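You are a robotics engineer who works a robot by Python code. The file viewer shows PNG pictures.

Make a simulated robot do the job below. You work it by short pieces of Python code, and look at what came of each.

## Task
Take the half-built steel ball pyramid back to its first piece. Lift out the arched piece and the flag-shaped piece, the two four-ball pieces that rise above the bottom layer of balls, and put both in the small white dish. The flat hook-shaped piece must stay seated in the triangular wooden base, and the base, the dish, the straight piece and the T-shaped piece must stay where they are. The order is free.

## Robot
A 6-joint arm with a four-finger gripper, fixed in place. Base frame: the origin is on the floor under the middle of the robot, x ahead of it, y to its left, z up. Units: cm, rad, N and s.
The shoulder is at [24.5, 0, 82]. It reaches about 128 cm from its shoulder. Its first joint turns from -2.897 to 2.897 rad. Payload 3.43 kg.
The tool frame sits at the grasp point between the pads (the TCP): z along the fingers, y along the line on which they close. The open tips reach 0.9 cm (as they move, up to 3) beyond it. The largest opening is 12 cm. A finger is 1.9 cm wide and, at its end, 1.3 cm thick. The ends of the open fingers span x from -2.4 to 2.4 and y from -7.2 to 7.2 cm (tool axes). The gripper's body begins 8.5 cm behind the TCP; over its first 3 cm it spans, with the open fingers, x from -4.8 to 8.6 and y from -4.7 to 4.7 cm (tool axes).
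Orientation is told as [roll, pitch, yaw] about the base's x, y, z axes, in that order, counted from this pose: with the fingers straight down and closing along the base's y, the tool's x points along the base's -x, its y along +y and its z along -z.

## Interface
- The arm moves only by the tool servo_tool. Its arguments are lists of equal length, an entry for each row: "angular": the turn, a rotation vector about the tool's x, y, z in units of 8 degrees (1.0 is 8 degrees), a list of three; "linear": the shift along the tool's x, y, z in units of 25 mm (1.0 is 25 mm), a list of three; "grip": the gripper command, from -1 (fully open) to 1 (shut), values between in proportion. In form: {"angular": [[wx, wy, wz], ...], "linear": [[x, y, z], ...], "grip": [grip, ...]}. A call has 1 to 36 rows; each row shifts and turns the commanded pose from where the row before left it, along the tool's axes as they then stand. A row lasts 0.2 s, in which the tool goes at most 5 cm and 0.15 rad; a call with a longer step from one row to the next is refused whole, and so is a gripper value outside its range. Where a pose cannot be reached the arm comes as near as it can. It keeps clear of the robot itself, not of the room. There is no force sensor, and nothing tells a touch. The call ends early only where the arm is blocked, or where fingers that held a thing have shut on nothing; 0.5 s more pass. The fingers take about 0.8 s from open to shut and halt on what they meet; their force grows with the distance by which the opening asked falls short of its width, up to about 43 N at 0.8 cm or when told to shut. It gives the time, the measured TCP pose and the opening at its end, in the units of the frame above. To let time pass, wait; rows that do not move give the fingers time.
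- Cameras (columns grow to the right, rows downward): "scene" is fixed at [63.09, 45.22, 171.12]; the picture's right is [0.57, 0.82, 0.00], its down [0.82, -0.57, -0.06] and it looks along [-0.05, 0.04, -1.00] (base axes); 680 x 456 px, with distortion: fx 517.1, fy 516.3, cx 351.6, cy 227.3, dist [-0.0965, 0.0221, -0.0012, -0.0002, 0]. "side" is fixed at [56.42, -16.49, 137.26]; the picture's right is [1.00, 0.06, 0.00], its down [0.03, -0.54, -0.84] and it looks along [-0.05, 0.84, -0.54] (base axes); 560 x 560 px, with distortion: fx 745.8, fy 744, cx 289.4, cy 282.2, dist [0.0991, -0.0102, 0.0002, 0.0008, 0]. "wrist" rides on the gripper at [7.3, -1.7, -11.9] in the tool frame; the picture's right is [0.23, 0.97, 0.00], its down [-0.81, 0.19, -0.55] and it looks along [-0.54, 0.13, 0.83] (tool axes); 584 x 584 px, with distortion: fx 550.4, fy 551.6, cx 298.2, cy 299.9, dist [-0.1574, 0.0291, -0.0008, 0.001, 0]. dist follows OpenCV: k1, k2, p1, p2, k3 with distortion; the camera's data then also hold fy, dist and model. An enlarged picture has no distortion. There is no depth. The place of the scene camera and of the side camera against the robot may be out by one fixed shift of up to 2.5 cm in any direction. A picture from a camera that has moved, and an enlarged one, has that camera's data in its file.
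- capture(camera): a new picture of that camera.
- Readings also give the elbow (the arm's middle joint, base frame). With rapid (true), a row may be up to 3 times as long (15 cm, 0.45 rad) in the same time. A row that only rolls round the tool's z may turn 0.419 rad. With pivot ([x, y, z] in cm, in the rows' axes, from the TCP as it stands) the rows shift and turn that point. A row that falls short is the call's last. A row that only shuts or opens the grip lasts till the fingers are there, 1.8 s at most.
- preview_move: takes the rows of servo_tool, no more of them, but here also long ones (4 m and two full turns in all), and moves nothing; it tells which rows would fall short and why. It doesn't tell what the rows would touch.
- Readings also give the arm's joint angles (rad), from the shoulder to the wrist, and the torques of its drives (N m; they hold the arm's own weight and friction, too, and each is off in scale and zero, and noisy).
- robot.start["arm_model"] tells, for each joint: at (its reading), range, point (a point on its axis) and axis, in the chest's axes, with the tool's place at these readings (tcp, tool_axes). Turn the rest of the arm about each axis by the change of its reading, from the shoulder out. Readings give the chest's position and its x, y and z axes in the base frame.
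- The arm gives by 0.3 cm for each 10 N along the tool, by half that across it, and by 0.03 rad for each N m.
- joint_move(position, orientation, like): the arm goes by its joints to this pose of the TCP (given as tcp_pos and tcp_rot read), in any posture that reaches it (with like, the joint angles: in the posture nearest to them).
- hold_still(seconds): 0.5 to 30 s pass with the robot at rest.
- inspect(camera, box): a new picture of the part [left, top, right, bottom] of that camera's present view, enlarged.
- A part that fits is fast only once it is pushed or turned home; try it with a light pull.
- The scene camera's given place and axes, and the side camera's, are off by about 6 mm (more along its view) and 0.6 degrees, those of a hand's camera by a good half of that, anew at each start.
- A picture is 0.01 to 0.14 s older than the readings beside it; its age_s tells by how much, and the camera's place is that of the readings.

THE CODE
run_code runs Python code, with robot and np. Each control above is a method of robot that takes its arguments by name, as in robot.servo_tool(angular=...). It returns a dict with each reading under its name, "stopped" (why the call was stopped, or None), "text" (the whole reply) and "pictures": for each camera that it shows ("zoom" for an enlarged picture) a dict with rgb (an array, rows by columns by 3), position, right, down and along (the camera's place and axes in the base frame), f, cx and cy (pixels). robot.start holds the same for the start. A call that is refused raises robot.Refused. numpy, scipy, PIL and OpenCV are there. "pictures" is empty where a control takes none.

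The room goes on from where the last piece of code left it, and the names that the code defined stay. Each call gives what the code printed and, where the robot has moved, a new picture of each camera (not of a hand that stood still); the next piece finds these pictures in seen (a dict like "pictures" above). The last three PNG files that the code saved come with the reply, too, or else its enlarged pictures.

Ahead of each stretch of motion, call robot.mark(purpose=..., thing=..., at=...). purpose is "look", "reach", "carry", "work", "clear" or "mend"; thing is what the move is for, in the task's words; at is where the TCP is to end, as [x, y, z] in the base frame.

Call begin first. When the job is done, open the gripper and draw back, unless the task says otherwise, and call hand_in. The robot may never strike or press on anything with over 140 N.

Request:
begin()

```text
The code runs in /workdir/runs/start0.
t: 0.0
tcp_pos: [38.83, 16.86, 98.64]
tcp_rot: [0.001, 0.002, 0.001]
width: 11.98
joint angles: [-0.922, -0.721, 0.0, 1.48, -0.009, 1.562, 0.922]
joint torques: [0.28, 5.0, 0.45, -19.56, 0.0, -0.16, 0.21]
elbow: [4.63, -26.18, 119.4]
chest position: [25.56, 0.01, 81.64]
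chest axes: [[0.9999, 0.0004, -0.0132], [-0.0004, 1.0, 0.0], [0.0132, 0.0, 0.9999]]
at 0 s; pictures: scene, wrist, side
```

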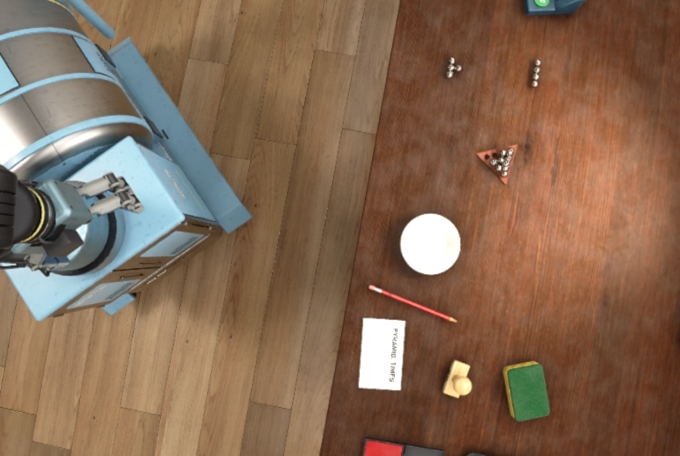

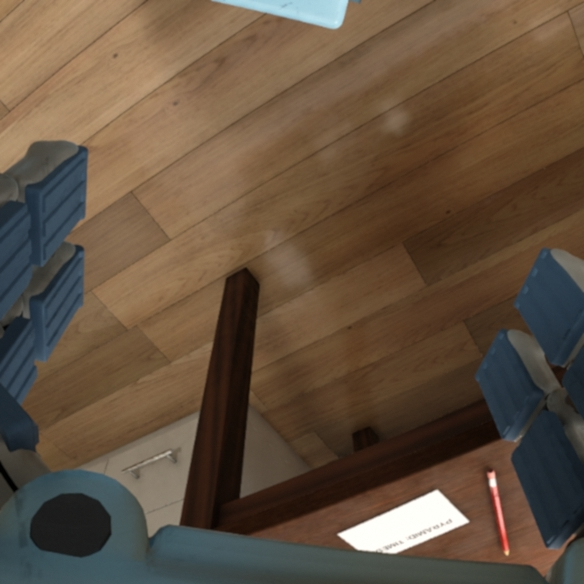

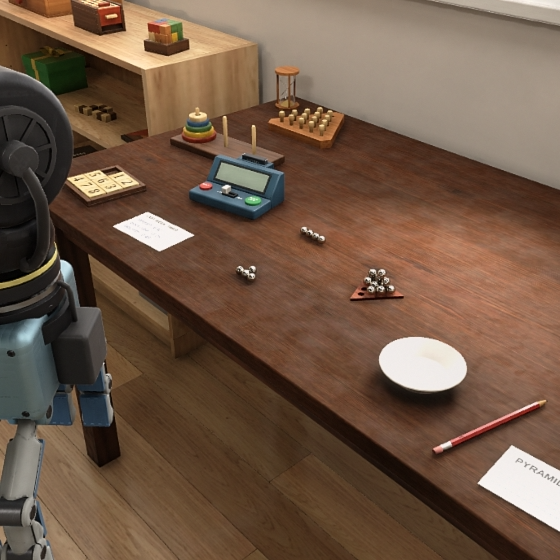

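```python
print(robot.start.keys())
print(robot.start['arm_model'])
for k,v in robot.start['pictures'].items():
    print(k,{a:b for a,b in v.items() if a!='rgb'})
a=robot.inspect(camera='scene',box=[460,125,540,205])
b=robot.inspect(camera='side',box=[335,245,415,325])
for r in (a,b):
    print(r['text'])
    z=r['pictures']['zoom']; print(z['rgb'].shape,{a:b for a,b in z.items() if a!='rgb'})
```

```text
dict_keys(['stopped', 'text', 't', 'tcp_pos', 'tcp_rot', 'width', 'joint angles', 'joint torques', 'elbow', 'chest position', 'chest axes', 'pictures', 'arm_model'])
{'at': [-0.92188, -0.72065, 0.0, 1.47986, -0.00838, 1.56207, 0.92136], 'range': [[-2.86234, 2.86234], [-0.90757, 1.46608], [0.0, 0.0], [0.48869, 2.9147], [-2.86234, 2.86234], [-2.00713, 2.00713], [-3.00197, 3.00197]], 'point': [[-0.87, 0.0, -15.66], [-1.08, 0.0, 0.34], [-7.19, -7.86, 11.49], [-21.44, -26.19, 37.51], [5.09, 8.86, 41.87], [11.13, 16.83, 41.95], [11.3, 16.84, 35.46]], 'axis': [[0.0132, 0.0, -0.9999], [0.0, 0.0, 0.0], [0.0, 0.0, 0.0], [0.0, 0.0, 0.0], [0.6042, 0.7968, 0.008], [-0.7966, 0.6043, -0.0189], [0.0252, 0.0019, -0.9997]], 'slides': [False, False, False, False, False, False, False], 'tcp': [11.74, 16.88, 17.66], 'tool_axes': [[-0.9997, -0.0006, -0.0252], [-0.0007, 1.0, 0.0019], [0.0252, 0.0019, -0.9997]]}
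scene {'position': array([ 63.09,  45.22, 171.12]), 'right': array([0.5689, 0.8224, 0.    ]), 'down': array([ 0.8207, -0.5678, -0.0641]), 'along': array([-0.0527,  0.0365, -0.9979]), 'f': 517.1, 'cx': 351.6, 'cy': 227.3, 'fy': 516.3, 'dist': array([-0.0965,  0.0221, -0.0012, -0.0002,  0.    ]), 'model': 'radial', 'age_s': 0.09}
wrist {'position': array([ 31.56,  15.22, 110.48]), 'right': array([-0.2323,  0.9726,  0.0022]), 'down': array([0.8117, 0.1926, 0.5514]), 'along': array([ 0.5358,  0.1299, -0.8342]), 'f': 550.4, 'cx': 298.2, 'cy': 299.9, 'fy': 551.6, 'dist': array([-0.1574,  0.0291, -0.0008,  0.001 ,  0.    ]), 'model': 'radial', 'age_s': 0.023}
side {'position': array([ 56.42, -16.49, 137.26]), 'right': array([0.9984, 0.0574, 0.    ]), 'down': array([ 0.0309, -0.5373, -0.8429]), 'along': array([-0.0484,  0.8415, -0.5381]), 'f': 745.8, 'cx': 289.4, 'cy': 282.2, 'fy': 744.0, 'dist': array([ 0.0991, -0.0102,  0.0002,  0.0008,  0.    ]), 'model': 'radial', 'age_s': 0.076}
5.58 times; it has an f, cx and cy of its own
(455, 680, 3) {'position': array([ 63.09,  45.22, 171.12]), 'right': array([0.5689, 0.8224, 0.    ]), 'down': array([ 0.8207, -0.5678, -0.0641]), 'along': array([-0.0527,  0.0365, -0.9979]), 'f': 2885.6, 'cx': -498.2, 'cy': 580.6, 'age_s': 0.09}
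6.99 times; it has an f, cx and cy of its own
(560, 560, 3) {'position': array([ 56.42, -16.49, 137.26]), 'right': array([0.9984, 0.0574, 0.    ]), 'down': array([ 0.0309, -0.5373, -0.8429]), 'along': array([-0.0484,  0.8415, -0.5381]), 'f': 5212.0, 'cx': -317.0, 'cy': 260.6, 'age_s': 0.076}
at 0 s; pictures: 002_zoom.png, 003_zoom.png
```

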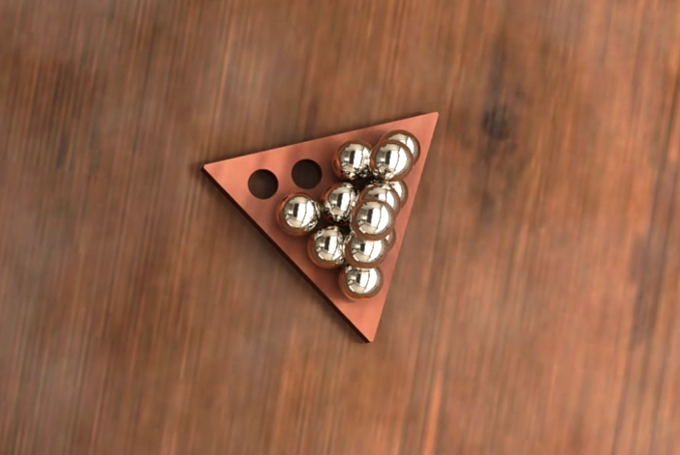

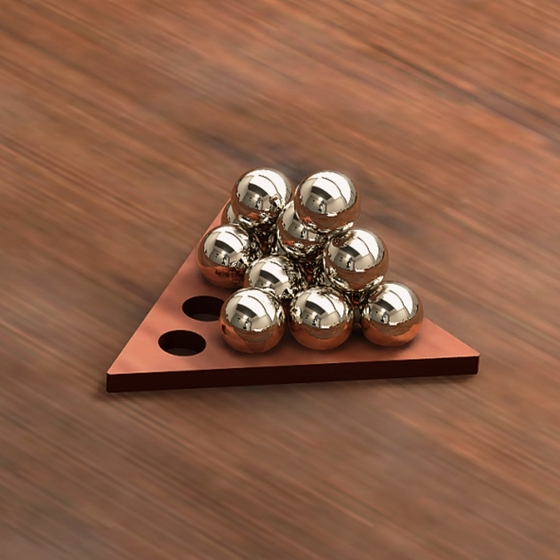

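```python
from PIL import Image, ImageDraw
import cv2
Z={}
def zoom(cam,box,name):
    r=robot.inspect(camera=cam,box=box); Z[name]=r['pictures']['zoom']; print(name,r['text'],Z[name]['rgb'].shape); return Z[name]
Z['sc']=a['pictures']['zoom'];Z['si']=b['pictures']['zoom']
Image.fromarray(Z['sc']['rgb']).crop((190,90,460,360)).resize((1080,1080),Image.BICUBIC).save('a.png')
Image.fromarray(Z['si']['rgb']).crop((160,130,460,430)).resize((1200,1200),Image.BICUBIC).save('b.png')
```

```text
at 0 s; pictures: a.png, b.png
```

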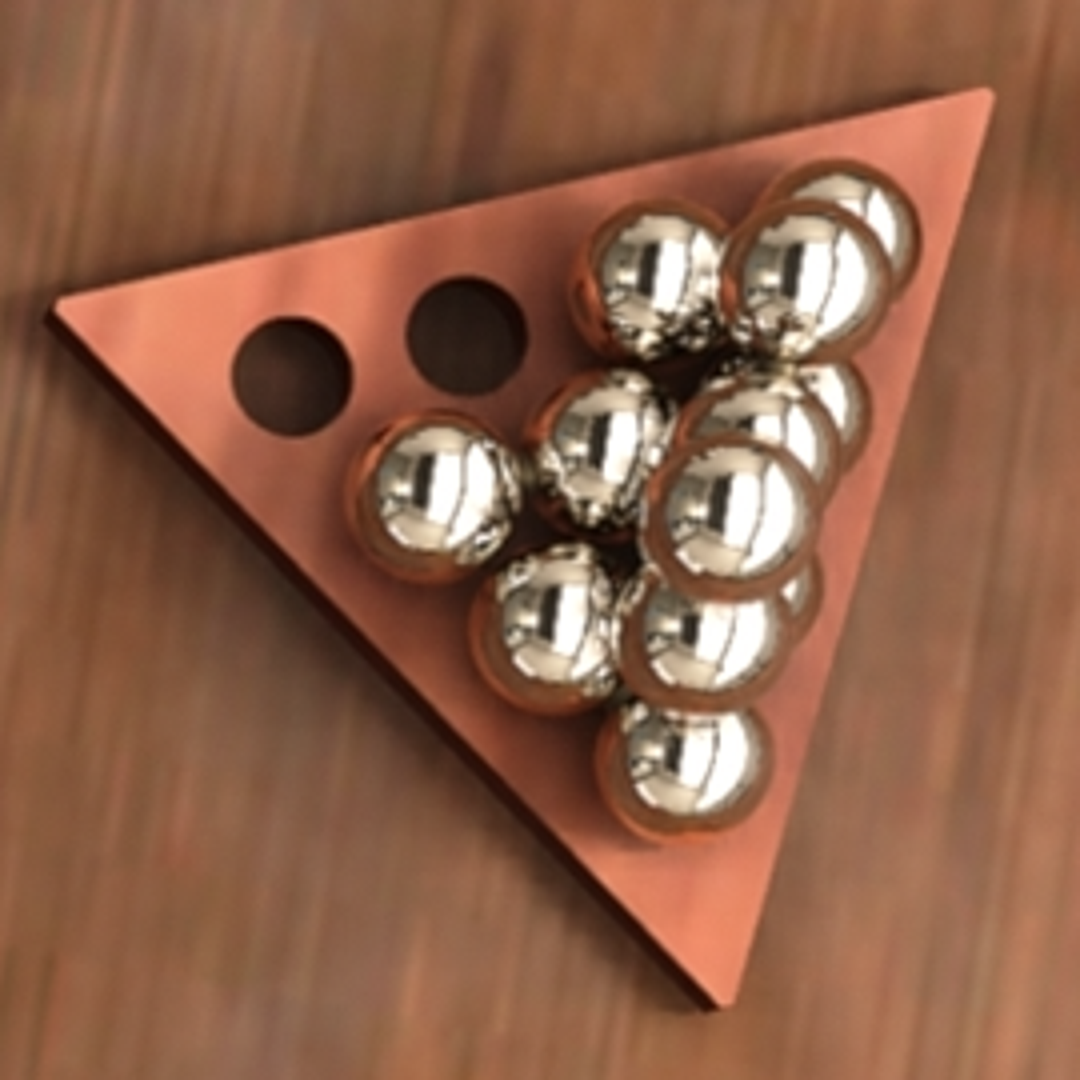

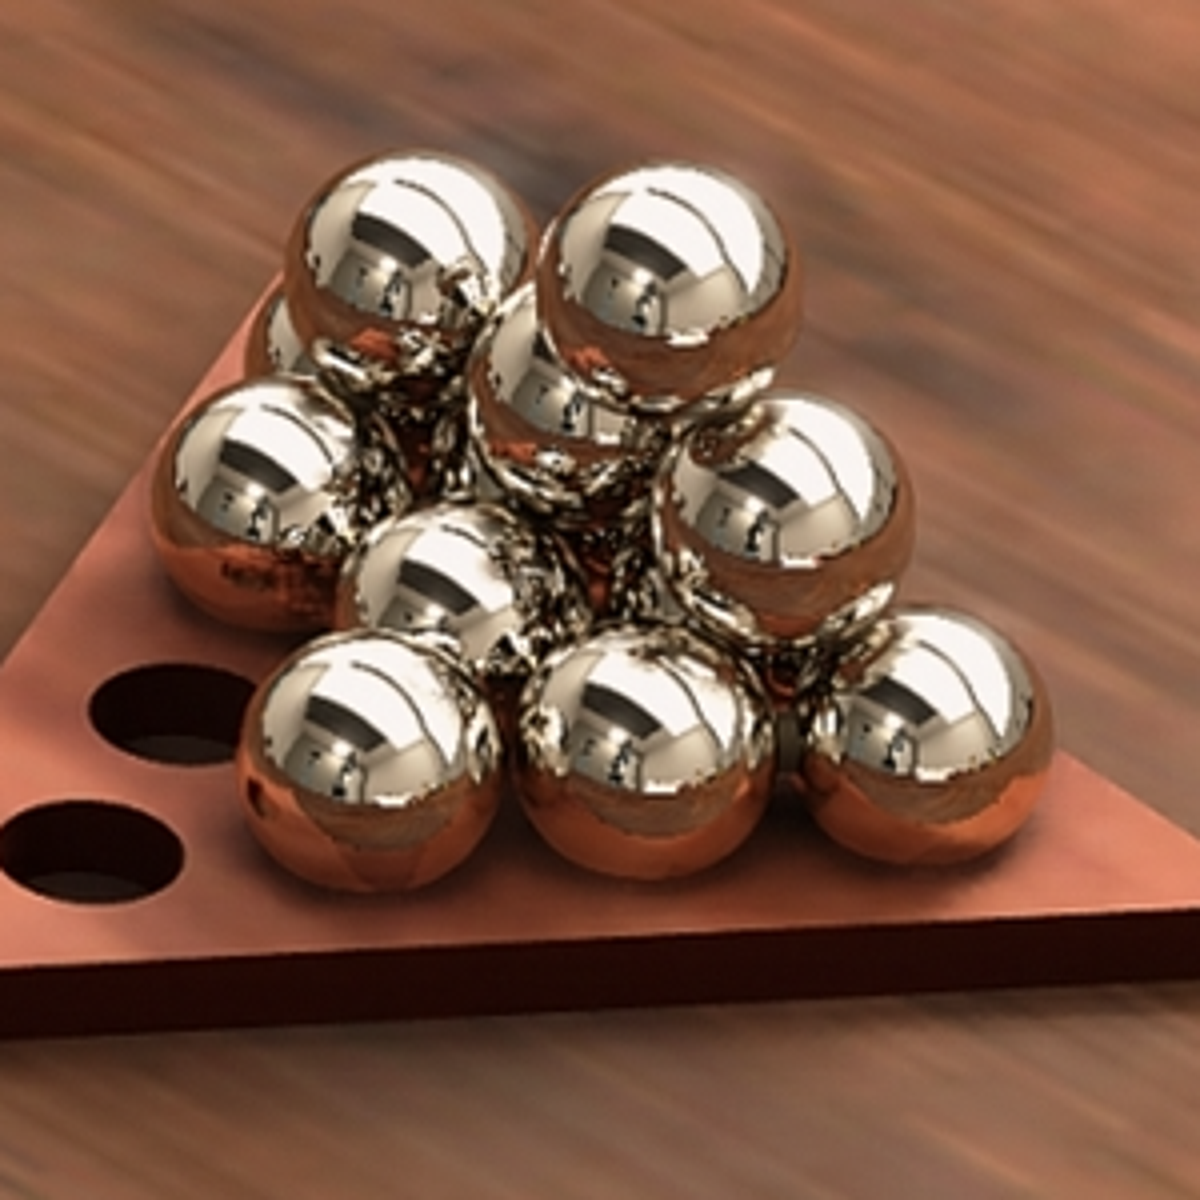

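```python
zoom('side',[215,215,335,295],'si_loose')
zoom('scene',[435,40,555,100],'sc_loose')
zoom('side',[355,258,400,303],'si2')
```

```text
si_loose 4.67 times; it has an f, cx and cy of its own (560, 560, 3)
sc_loose 5.45 times; it has an f, cx and cy of its own (455, 680, 3)
si2 12.44 times; it has an f, cx and cy of its own (560, 560, 3)
at 0 s; pictures: 004_zoom.png, 005_zoom.png, 006_zoom.png
```

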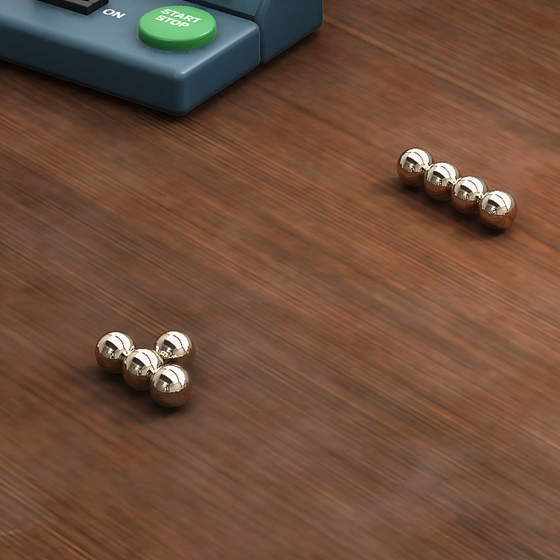

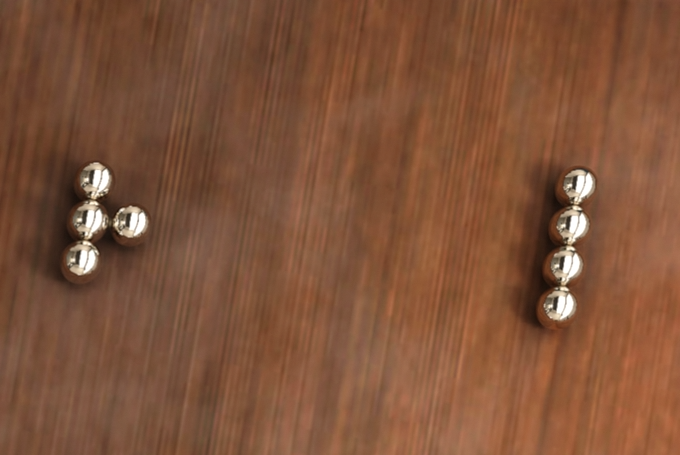

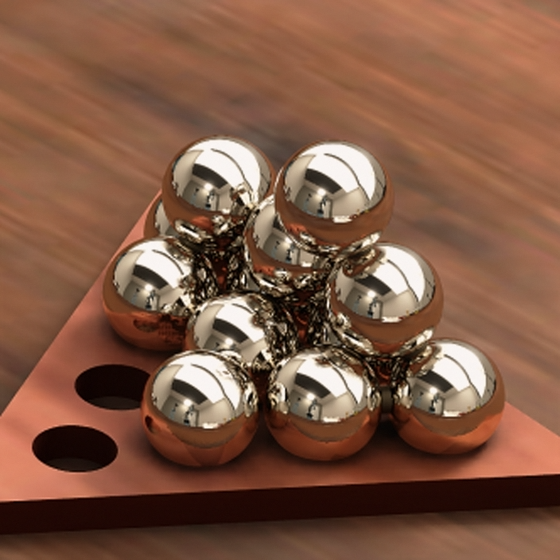

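```python
def ray(c,u,v):
    fy=c.get('fy',c['f'])
    if 'dist' in c and c['dist'] is not None:
        K=np.array([[c['f'],0,c['cx']],[0,fy,c['cy']],[0,0,1.]])
        x,y=cv2.undistortPoints(np.array([[[u,v]]],float),K,np.array(c['dist'],float))[0,0]
    else:
        x,y=(u-c['cx'])/c['f'],(v-c['cy'])/fy
    d=np.array(c['along'])+x*np.array(c['right'])+y*np.array(c['down'])
    return np.array(c['position'],float),d/np.linalg.norm(d)
def proj(c,P):
    P=np.atleast_2d(P)-np.array(c['position'])
    R=np.array([c['right'],c['down'],c['along']]);q=P@R.T
    x,y=q[:,0]/q[:,2],q[:,1]/q[:,2]
    if 'dist' in c and c['dist'] is not None:
        k1,k2,p1,p2,k3=c['dist'];r2=x*x+y*y;s=1+k1*r2+k2*r2*r2+k3*r2**3
        x,y=x*s+2*p1*x*y+p2*(r2+2*x*x),y*s+p1*(r2+2*y*y)+2*p2*x*y
    return np.c_[c['f']*x+c['cx'],c.get('fy',c['f'])*y+c['cy']]
def tri(rays):
    A=np.zeros((3,3));B=np.zeros(3)
    for o,d in rays:
        M=np.eye(3)-np.outer(d,d);A+=M;B+=M@o
    p=np.linalg.solve(A,B)
    return p,[float(np.linalg.norm(np.cross(p-o,d))) for o,d in rays]
sc={'1200':(650,280),'0300':(838,240),'0201':(807,283),'2010':(432,496),'1110':(610,455),'0111':(755,455),'0012':(733,517),'1020':(556,628),'0021':(706,627),'0030':(686,760),'h3000':(292,376),'h2100':(467,336)}
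si={'0201':(413,275),'0012':(670,289),'0111':(597,395),'0021':(783,520),'1200':(278,505),'1110':(463,625),'2010':(369,761),'1020':(645,749),'0030':(924,735),'0300':(372,365),'h3000':(90,852),'h2100':(183,714)}
P={}
for k in sc:
    u,v=sc[k];r1=ray(Z['sc'],190+(u+.5)/4-.5,90+(v+.5)/4-.5)
    u,v=si[k];r2=ray(Z['si'],160+(u+.5)/4-.5,130+(v+.5)/4-.5)
    P[k],e=tri([r1,r2]);print(k,P[k].round(2),np.round(e,3))
ks=list(P)
for i in range(len(ks)):
    for j in range(i):
        d=np.linalg.norm(P[ks[i]]-P[ks[j]])
        if d<1.9: print(ks[i],ks[j],round(d,3))
print('diam',2*131/4/5212*np.linalg.norm(P['1020']-Z['si']['position']))
```

```text
1200 [62.72 79.95 76.16] [0.09 0.09]
0300 [63.31 81.45 76.14] [0.063 0.063]
0201 [63.45 80.61 77.25] [0.056 0.056]
2010 [63.14 77.4  76.17] [0.072 0.072]
1110 [63.7  78.83 76.13] [0.069 0.069]
0111 [64.38 79.41 77.26] [0.071 0.071]
0012 [64.66 78.52 78.5 ] [0.058 0.058]
1020 [64.63 77.6  76.17] [0.069 0.069]
0021 [65.31 78.25 77.23] [0.078 0.078]
0030 [66.13 77.85 76.15] [0.063 0.063]
h3000 [61.67 77.2  75.66] [0.083 0.083]
h2100 [62.21 78.61 75.65] [0.072 0.072]
0300 1200 1.605
0201 1200 1.466
0201 0300 1.401
1110 1200 1.494
1110 2010 1.537
0111 0201 1.515
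0111 1110 1.437
0012 0111 1.553
1020 2010 1.496
1020 1110 1.538
0021 0111 1.488
0021 0012 1.451
0021 1020 1.425
0030 1020 1.527
0030 0021 1.416
h3000 2010 1.575
h2100 1200 1.527
h2100 2010 1.609
h2100 1110 1.584
h2100 h3000 1.509
diam 1.4135929724752172
at 0 s; pictures: none, as the robot has not moved
```

```python
z=zoom('scene',[520,55,556,91],'sc_straight')
Image.fromarray(z['rgb']).resize((1360,910),Image.LANCZOS).save('a.png')
z=zoom('scene',[484,144,520,180],'sc2')
im=(255*(z['rgb']/255.)**0.7).astype(np.uint8)
Image.fromarray(im).crop((130,0,585,455)).resize((1365,1365),Image.LANCZOS).save('b.png')
im=(255*(Z['si2']['rgb']/255.)**0.6).astype(np.uint8)
Image.fromarray(im).crop((80,100,530,500)).resize((1350,1200),Image.LANCZOS).save('c.png')
```

```text
sc_straight 11.94 times; it has an f, cx and cy of its own (455, 680, 3)
sc2 12.40 times; it has an f, cx and cy of its own (455, 680, 3)
at 0 s; pictures: a.png, b.png, c.png
```

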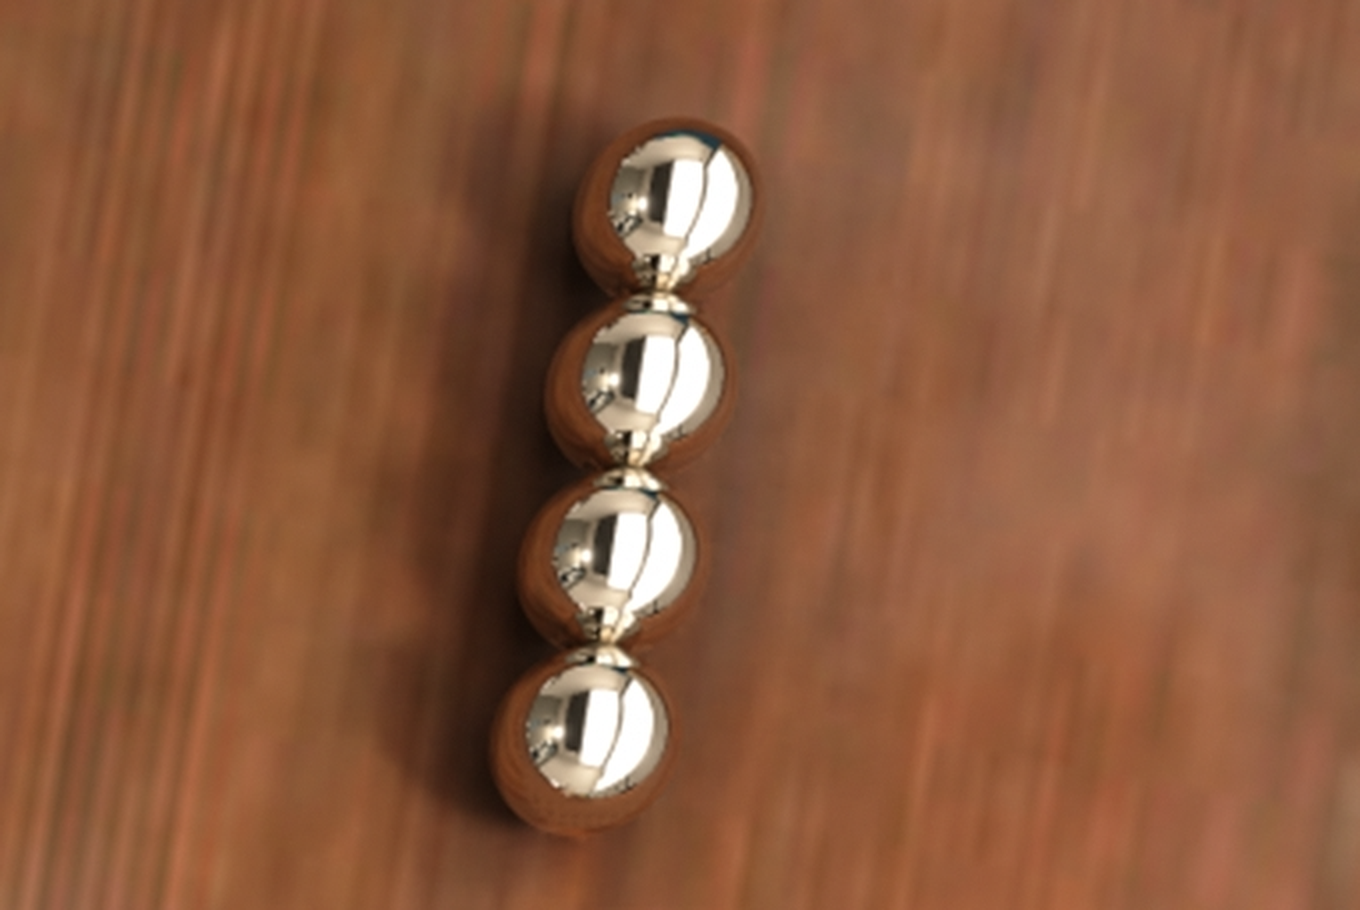

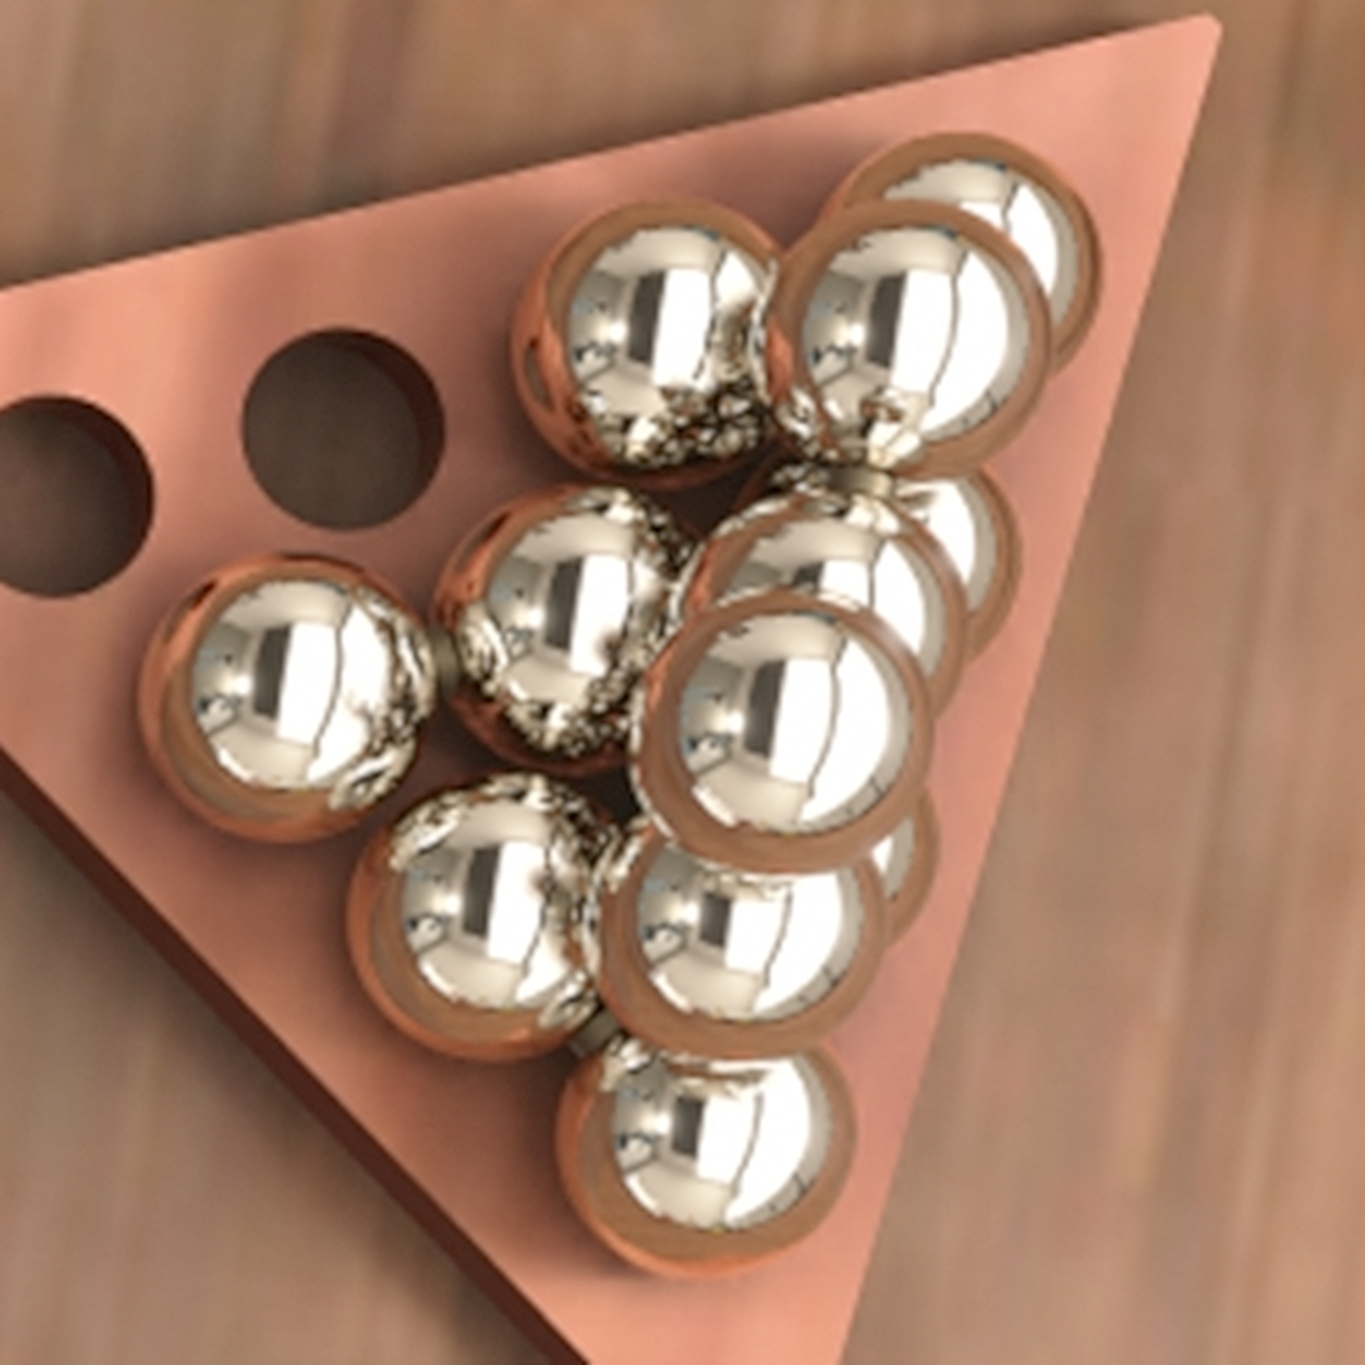

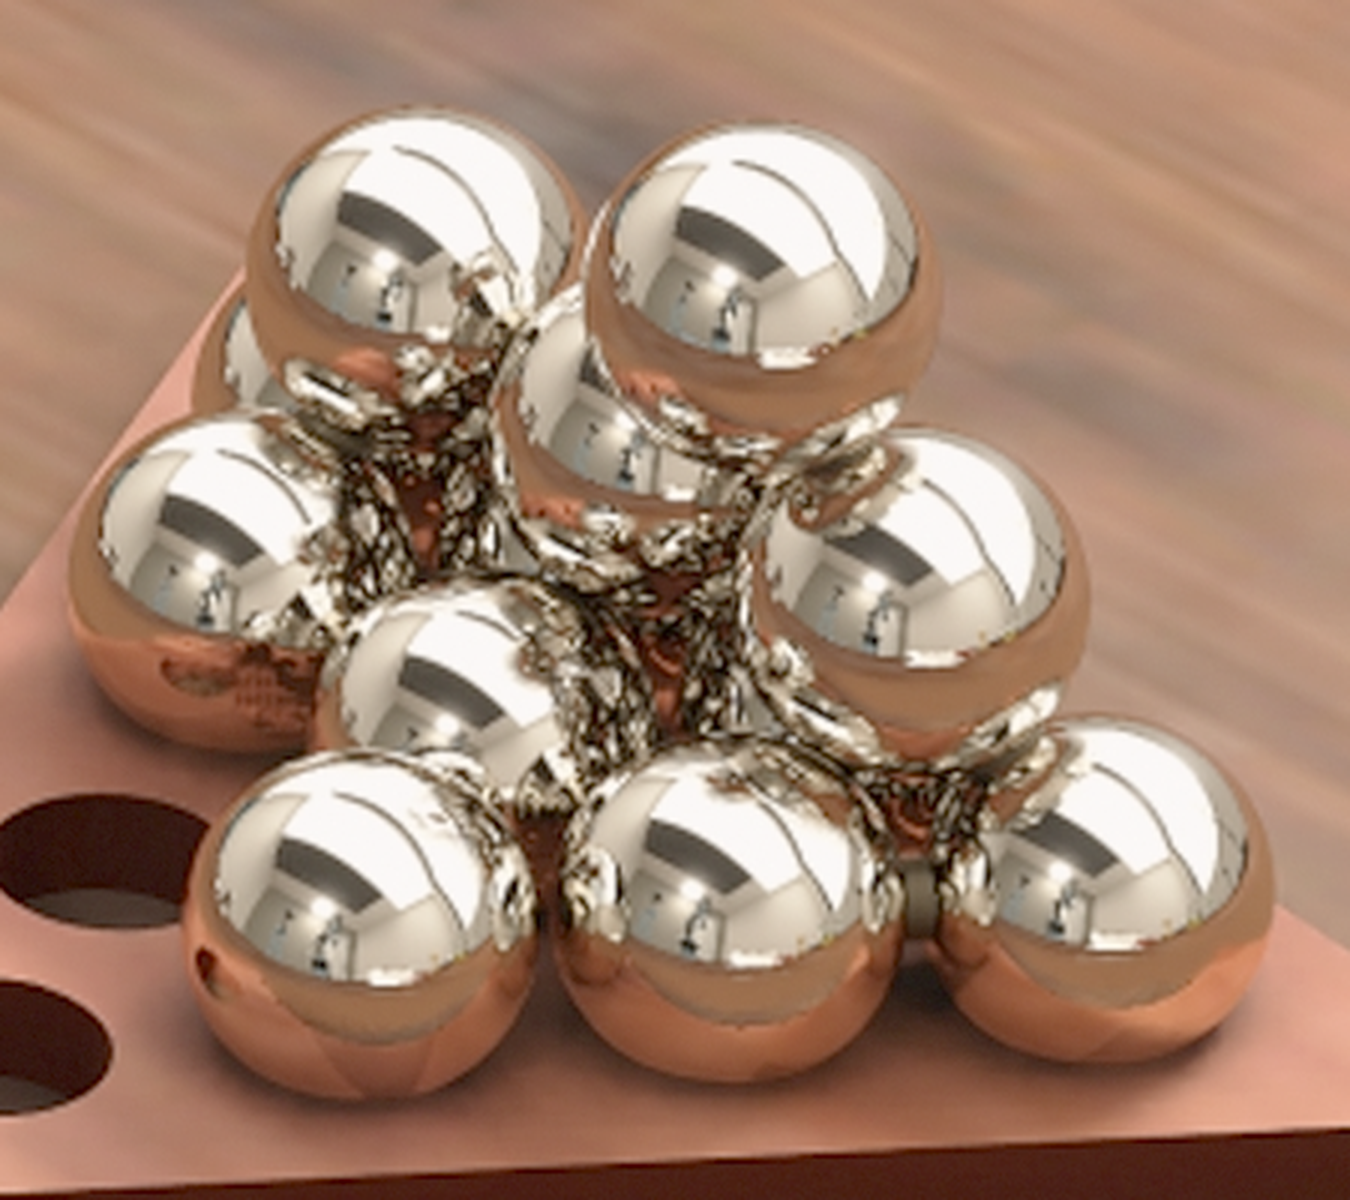

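```python
zoom('wrist',[0,120,300,420],'w_l')
zoom('wrist',[284,230,584,530],'w_r')
zoom('scene',[0,150,180,290],'sc_g')
```

```text
w_l 1.82 times; it has an f, cx and cy of its own (584, 584, 3)
w_r 1.81 times; it has an f, cx and cy of its own (584, 584, 3)
sc_g 3.10 times; it has an f, cx and cy of its own (455, 680, 3)
at 0 s; pictures: 009_zoom.png, 010_zoom.png, 011_zoom.png
```

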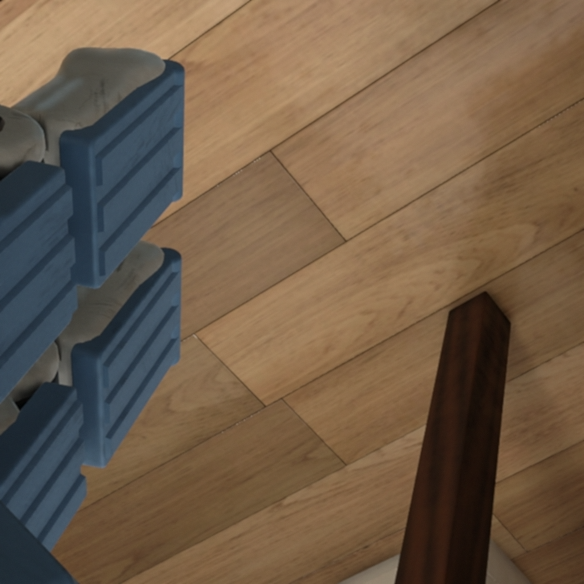

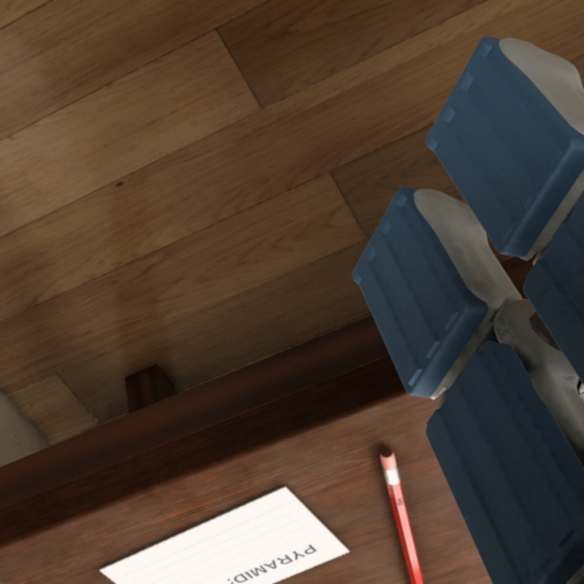

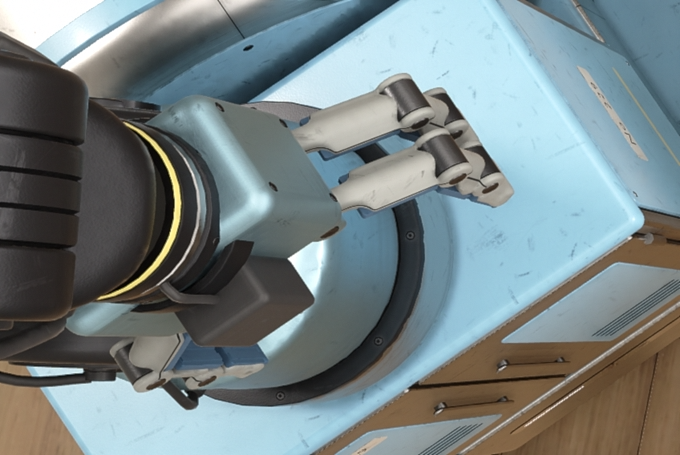

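```python
zoom('scene',[390,204,470,284],'sc_d')
zoom('side',[368,312,478,422],'si_d')
zoom('side',[0,280,280,560],'si_g')
```

```text
sc_d 5.65 times; it has an f, cx and cy of its own (455, 680, 3)
si_d 5.10 times; it has an f, cx and cy of its own (560, 560, 3)
si_g 2.02 times; it has an f, cx and cy of its own (560, 560, 3)
at 0 s; pictures: 012_zoom.png, 013_zoom.png, 014_zoom.png
```

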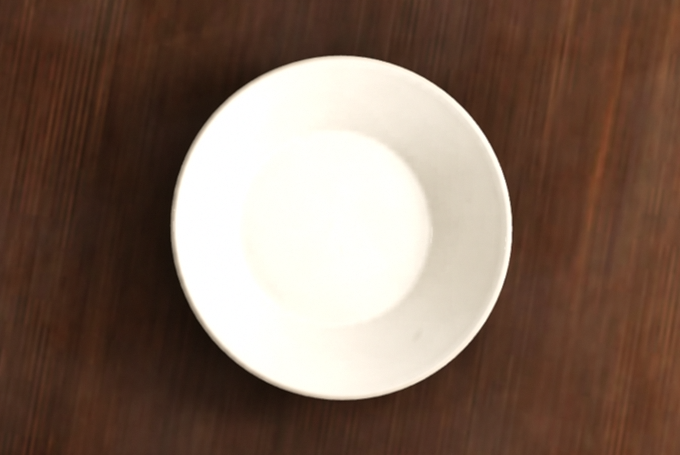

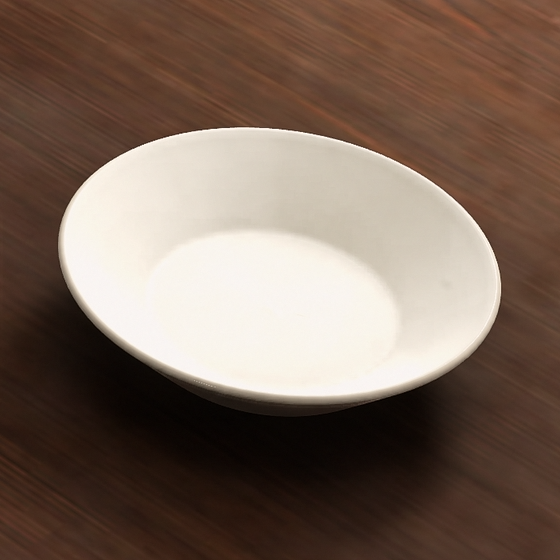

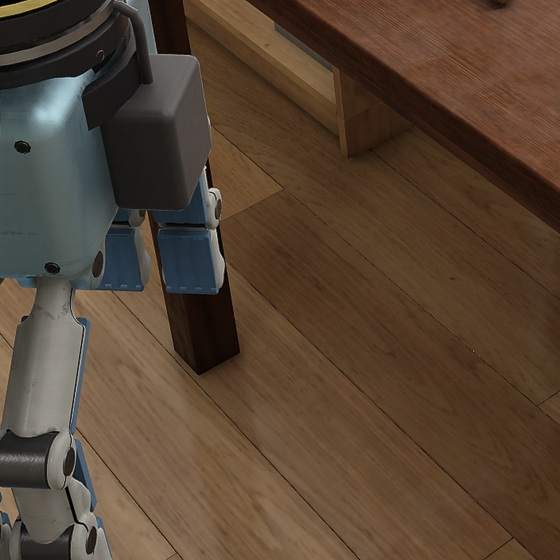

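```python
from scipy.spatial.transform import Rotation as Rot
from scipy.optimize import least_squares
R0=np.diag([-1.,1,-1])
def Rtool(rpy): return Rot.from_euler('xyz',rpy).as_matrix()@R0
def rpy_of(R): return Rot.from_matrix(R@R0.T).as_euler('xyz')
st=robot.start
p0=np.array(st['tcp_pos']);Rt=Rtool(st['tcp_rot'])
print('cam in tool',Rt.T@(st['pictures']['wrist']['position']-p0))
def tool_hit(c,u,v,y,p,R):
    o,d=ray(c,u,v);o=R.T@(o-p);d=R.T@d
    return o+d*(y-o[1])/d[1]
for uv in [(184,65),(183,198),(181,252),(180,360),(92,140),(97,287),(97,358),(104,466)]:
    print('L',tool_hit(Z['w_l'],*uv,-6,p0,Rt).round(2))
for uv in [(484,38),(426,143),(401,188),(353,277),(503,252),(408,392)]:
    print('R',tool_hit(Z['w_r'],*uv,6,p0,Rt).round(2))
for uv in [(166,292),(217,293),(140,289),(158,230),(208,230)]:
    print('side',tool_hit(Z['si_g'],*uv,6,p0,Rt).round(2))
# dish
def contour(z,th=150):
    g=z['rgb'].min(2);m=(g>th).astype(np.uint8)
    cs,_=cv2.findContours(m,cv2.RETR_EXTERNAL,cv2.CHAIN_APPROX_NONE)
    return max(cs,key=len)[:,0,:][::10]
def plane(c,u,v,z):
    o,d=ray(c,u,v);return o+d*(z-o[2])/d[2]
def circ(pts):
    A=np.c_[2*pts[:,:2],np.ones(len(pts))];s=np.linalg.lstsq(A,(pts[:,:2]**2).sum(1),rcond=None)[0]
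    return s[:2].round(2),round(np.sqrt(s[2]+s[0]**2+s[1]**2),2)
for zz in (77,77.5,78,78.5):
    print(zz,[circ(np.array([plane(Z[n],u,v,zz) for u,v in contour(Z[n])])) for n in ('sc_d','si_d')])
for zz in (75.2,75.6,76):
    print('floor',zz,circ(np.array([plane(Z['sc_d'],u,v,zz) for u,v in [(335,130),(400,157),(431,228),(405,296),(340,327)]])),circ(np.array([plane(Z['si_d'],u,v,zz) for u,v in [(160,262),(200,237),(250,229),(320,241),(375,275),(400,325),(385,362)]])))
for n,u1,u2 in [('A',(204,165),(107,375)),('C',(371,341),(479,356))]:
    print(n,tri([ray(Z['sc'],*u1),ray(Z['si'],*u2)]))
print('Abot',tri([ray(Z['sc'],201.5,169),ray(Z['si'],107,392)]))
```

```text
cam in tool [  7.29530181  -1.62090293 -11.82705987]
L [ 1.72 -6.    2.07]
L [-0.4  -6.    2.14]
L [-1.33 -6.    2.09]
L [-3.46 -6.    2.15]
L [ 1.87 -6.   -1.09]
L [-0.09 -6.   -1.09]
L [-1.13 -6.   -1.17]
L [-3.07 -6.   -1.06]
R [2.46 6.   0.29]
R [0.67 6.   0.29]
R [-0.18  6.    0.29]
R [-1.98  6.    0.25]
R [ 0.83  6.   -2.35]
R [-1.82  6.   -2.29]
side [-0.44  6.   -0.6 ]
side [-2.31  6.   -0.65]
side [ 0.5   6.   -0.69]
side [-0.59  6.   -3.54]
side [-2.38  6.   -3.63]
77 [(array([68.83, 58.79]), np.float64(5.48)), (array([69.09, 59.65]), np.float64(5.43))]
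77.5 [(array([68.8 , 58.72]), np.float64(5.45)), (array([68.99, 59.02]), np.float64(5.38))]
78 [(array([68.77, 58.65]), np.float64(5.42)), (array([68.88, 58.39]), np.float64(5.34))]
78.5 [(array([68.74, 58.58]), np.float64(5.39)), (array([68.77, 57.76]), np.float64(5.29))]
floor 75.2 (array([68.8 , 58.75]), np.float64(3.24)) (array([69.08, 59.75]), np.float64(3.25))
floor 75.6 (array([68.78, 58.7 ]), np.float64(3.23)) (array([69.  , 59.26]), np.float64(3.23))
floor 76 (array([68.76, 58.64]), np.float64(3.21)) (array([68.92, 58.77]), np.float64(3.21))
A (array([60.04277659, 75.97870427, 75.58529544]), [0.08983313559060381, 0.08983313559059142])
C (array([68.01088913, 77.09291836, 75.62798977]), [0.06105160908947441, 0.06105160908947237])
Abot (array([60.0764746 , 75.97087115, 75.15370048]), [0.07479686512496972, 0.0747968651249693])
at 0 s; pictures: none, as the robot has not moved
```

```python
zoom('wrist',[400,440,544,584],'w_p')
zoom('scene',[345,270,475,400],'sc_p')
zoom('side',[420,380,560,520],'si_p')
# wrist-camera correction from the open pads
obs=[('w_l',(184,65),(2.3,-1)),('w_l',(183,198),(.5,-1)),('w_l',(181,252),(-.5,-1)),('w_l',(180,360),(-2.3,-1)),
('w_r',(484,38),(2.3,1)),('w_r',(426,143),(.5,1)),('w_r',(401,188),(-.5,1)),('w_r',(353,277),(-2.3,1))]
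def cam_tool(c,p,R):
    d=dict(c);d['position']=R.T@(c['position']-p)
    for k in('right','down','along'):d[k]=R.T@c[k]
    return d
def corr(c,x):
    d=dict(c);d['position']=c['position']+x[:3];Q=Rot.from_rotvec(x[3:6]).as_matrix()
    for k in('right','down','along'):d[k]=Q@c[k]
    return d
def f(x):
    r=[]
    for n,uv,(xx,s) in obs:
        xx=np.sign(xx)*(x[6] if abs(xx)>1 else x[7])
        r+=list((proj(corr(cam_tool(Z[n],p0,Rt),x),[xx,6*s,.9])[0]-uv)/3)
    return np.r_[r,x[:3]/.35,x[3:6]/.006]
s=least_squares(f,np.r_[np.zeros(6),2.3,.5]);print(s.x.round(3),s.fun.round(1))
```

```text
w_p 3.53 times; it has an f, cx and cy of its own (584, 584, 3)
sc_p 3.42 times; it has an f, cx and cy of its own (455, 680, 3)
si_p 4.04 times; it has an f, cx and cy of its own (560, 560, 3)
[ 1.290e-01 -3.530e-01  3.000e-03  1.000e-03  1.000e-03  3.000e-03
  2.343e+00  4.390e-01] [ 0.1 -0.  -0.2 -0.1  0.1  0.1 -0.1 -0.2  0.1 -0.2 -0.1  0.3  0.1  0.2
 -0.1 -0.2  0.4 -1.   0.   0.1  0.1  0.5]
at 0 s; pictures: 015_zoom.png, 016_zoom.png, 017_zoom.png
```

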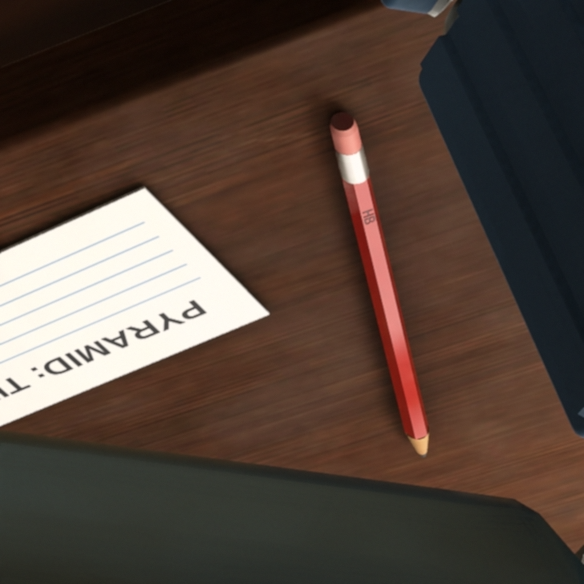

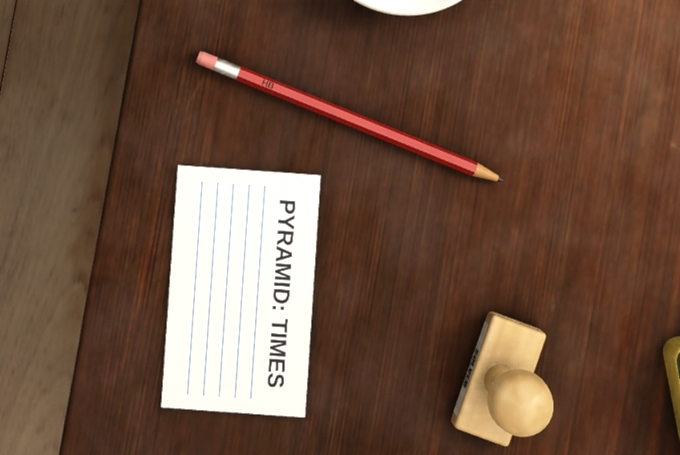

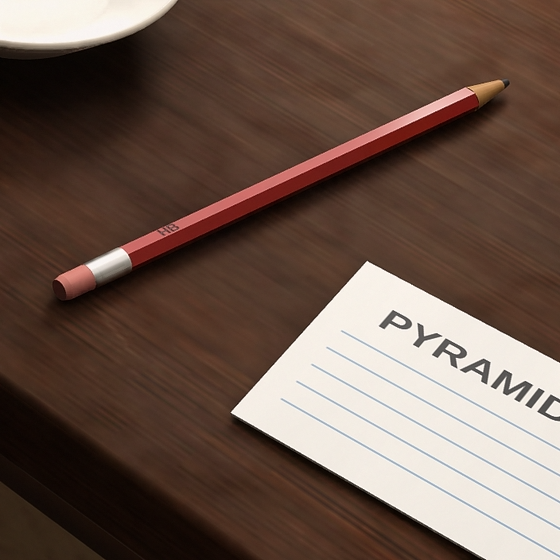

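```python
XC=s.x[:6].copy()
def wcam(c,p,R,x=None):
    d=corr(cam_tool(c,p,R),XC if x is None else x);d['position']=p+R@d['position']
    for k in('right','down','along'):d[k]=R@d[k]
    return d
wc=wcam(Z['w_p'],p0,Rt)
rays=[]
for a1,a2,a3 in [((178,165),(230,413),(144,187)),((321,175),(367,261),(270,314)),((198,58),(59,290),(342,121)),((503,180),(509,82),(424,458))]:
    q,e=tri([ray(Z['sc_p'],*a1),ray(Z['si_p'],*a2)]);print(q.round(2),e)
    o,d=ray(wc,*a3);rays.append((o-q,d))
for uv,xx in [((166,292),-.44),((217,293),-2.34),((140,289),.44)]:
    o,d=ray(Z['si_g'],*uv);q=p0+Rt@np.array([xx,6,.9]);rays.append((q-o,d))
SH,e=tri(rays);print(SH,np.round(e,2))
for k in P:print(k,(P[k]+SH).round(2))
```

```text
[73.12 41.01 75.7 ] [0.07816869907082531, 0.07816869907081209]
[77.9  47.   75.64] [0.05936021030777364, 0.05936021030778983]
[69.02 45.15 75.85] [0.04867777550157752, 0.048677775501564095]
[83.64 54.85 75.7 ] [0.05666776647115531, 0.0566677664711198]
[ 0.55738146 -1.36881017 -0.40911587] [0.12 0.12 0.11 0.16 0.17 0.13 0.13]
1200 [63.28 78.59 75.75]
0300 [63.87 80.08 75.73]
0201 [64.   79.24 76.84]
2010 [63.7  76.03 75.76]
1110 [64.26 77.46 75.73]
0111 [64.93 78.04 76.85]
0012 [65.22 77.15 78.09]
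1020 [65.18 76.23 75.76]
0021 [65.87 76.89 76.83]
0030 [66.69 76.48 75.74]
h3000 [62.22 75.83 75.26]
h2100 [62.77 77.24 75.24]
at 0 s; pictures: none, as the robot has not moved
```

```python
from scipy.spatial.transform import Slerp
def prof(n,a=.3):
    t=(np.arange(n)+.5)/n;v=np.minimum(1,np.minimum(t,1-t)/a);v=np.sin(v*np.pi/2)
    return np.cumsum(v)/v.sum()
def rows(p,R,poses,grips):
    A=[];L=[]
    for q,Q in poses:
        L.append(list(map(float,R.T@(q-p)/2.5)));A.append(list(map(float,Rot.from_matrix(R.T@Q).as_rotvec()/np.radians(8))));p,R=q,Q
    return dict(angular=A,linear=L,grip=[float(g) for g in grips])
def line(p,R,q,Q,n,a=.3):
    sl=Slerp([0,1],Rot.from_matrix([R,Q]))
    return [(p+(q-p)*u,sl(min(u,1)).as_matrix()) for u in prof(n,a)]
G=lambda w:1-w/6
def pose(r): return np.array(r['tcp_pos'],float),Rtool(r['tcp_rot'])
R1=Rtool([0,0,np.radians(98.3)]);p1=np.array([65.42,75.76,87.5])
n=20
mv=rows(p0,Rt,line(p0,Rt,p1,R1,n),np.interp(np.arange(n),[0,4,15],[-1,-1,G(3.2)]))
print(np.linalg.norm(mv['linear'],axis=1).max()*2.5,np.linalg.norm(mv['angular'],axis=1).max()*np.radians(8))
print(robot.preview_move(**mv)['text'])
```

```text
4.187198398761274 0.10948395102050137
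every row is in reach
at 0 s; pictures: scene, wrist, side
```

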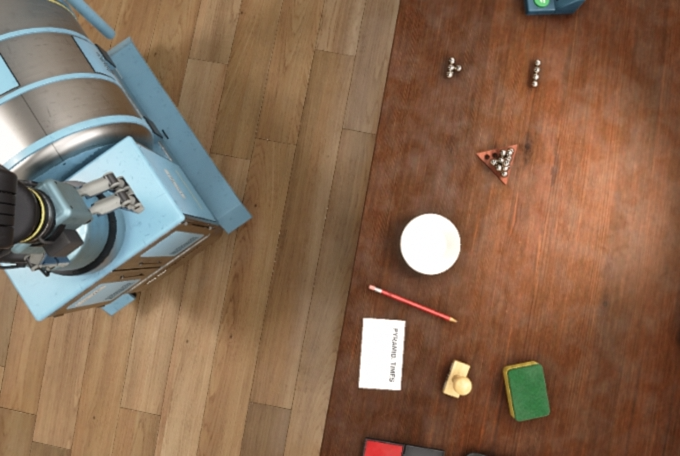

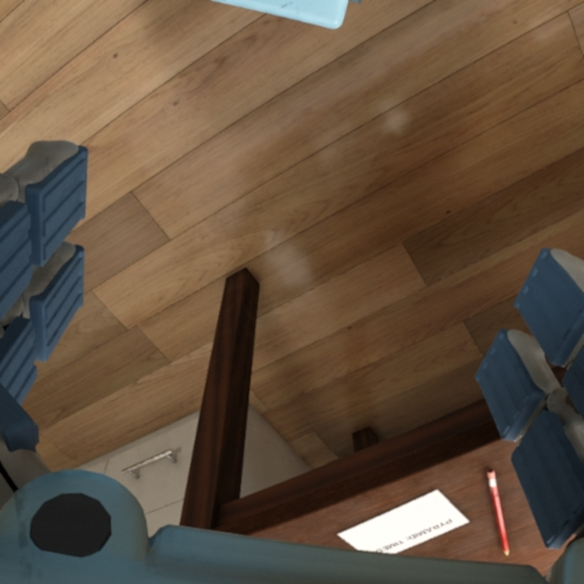

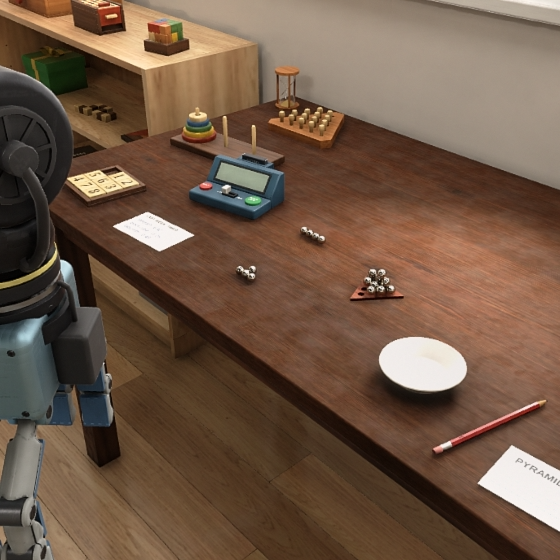

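```python
p1=np.array([65.42,75.76,86.0])
mv=rows(p0,Rt,line(p0,Rt,p1,R1,n),np.interp(np.arange(n),[0,4,15],[-1,-1,G(2.8)]))
robot.mark(purpose='reach',thing='flag-shaped piece',at=list(map(float,p1)))
r=robot.servo_tool(**mv);print(r['text']);r1=r
cmd=(p1,R1)
```

```text
t: 5.1
tcp_pos: [65.29, 75.7, 86.18]
tcp_rot: [-0.001, 0.001, 1.717]
width: 2.82
joint angles: [-1.091, 0.7, 0.0, 1.77, -0.014, 1.566, -0.627]
joint torques: [-0.74, -38.63, 0.73, -18.87, -0.05, -0.19, 0.2]
elbow: [39.3, 28.48, 119.92]
joints allow a turn about the tool's z of: [3.491, -2.269]
chest position: [25.53, 0.01, 81.64]
chest axes: [[0.9999, 0.0002, -0.0133], [-0.0002, 1.0, -0.0001], [0.0133, 0.0001, 0.9999]]
at 5 s; pictures: scene, wrist, side
```

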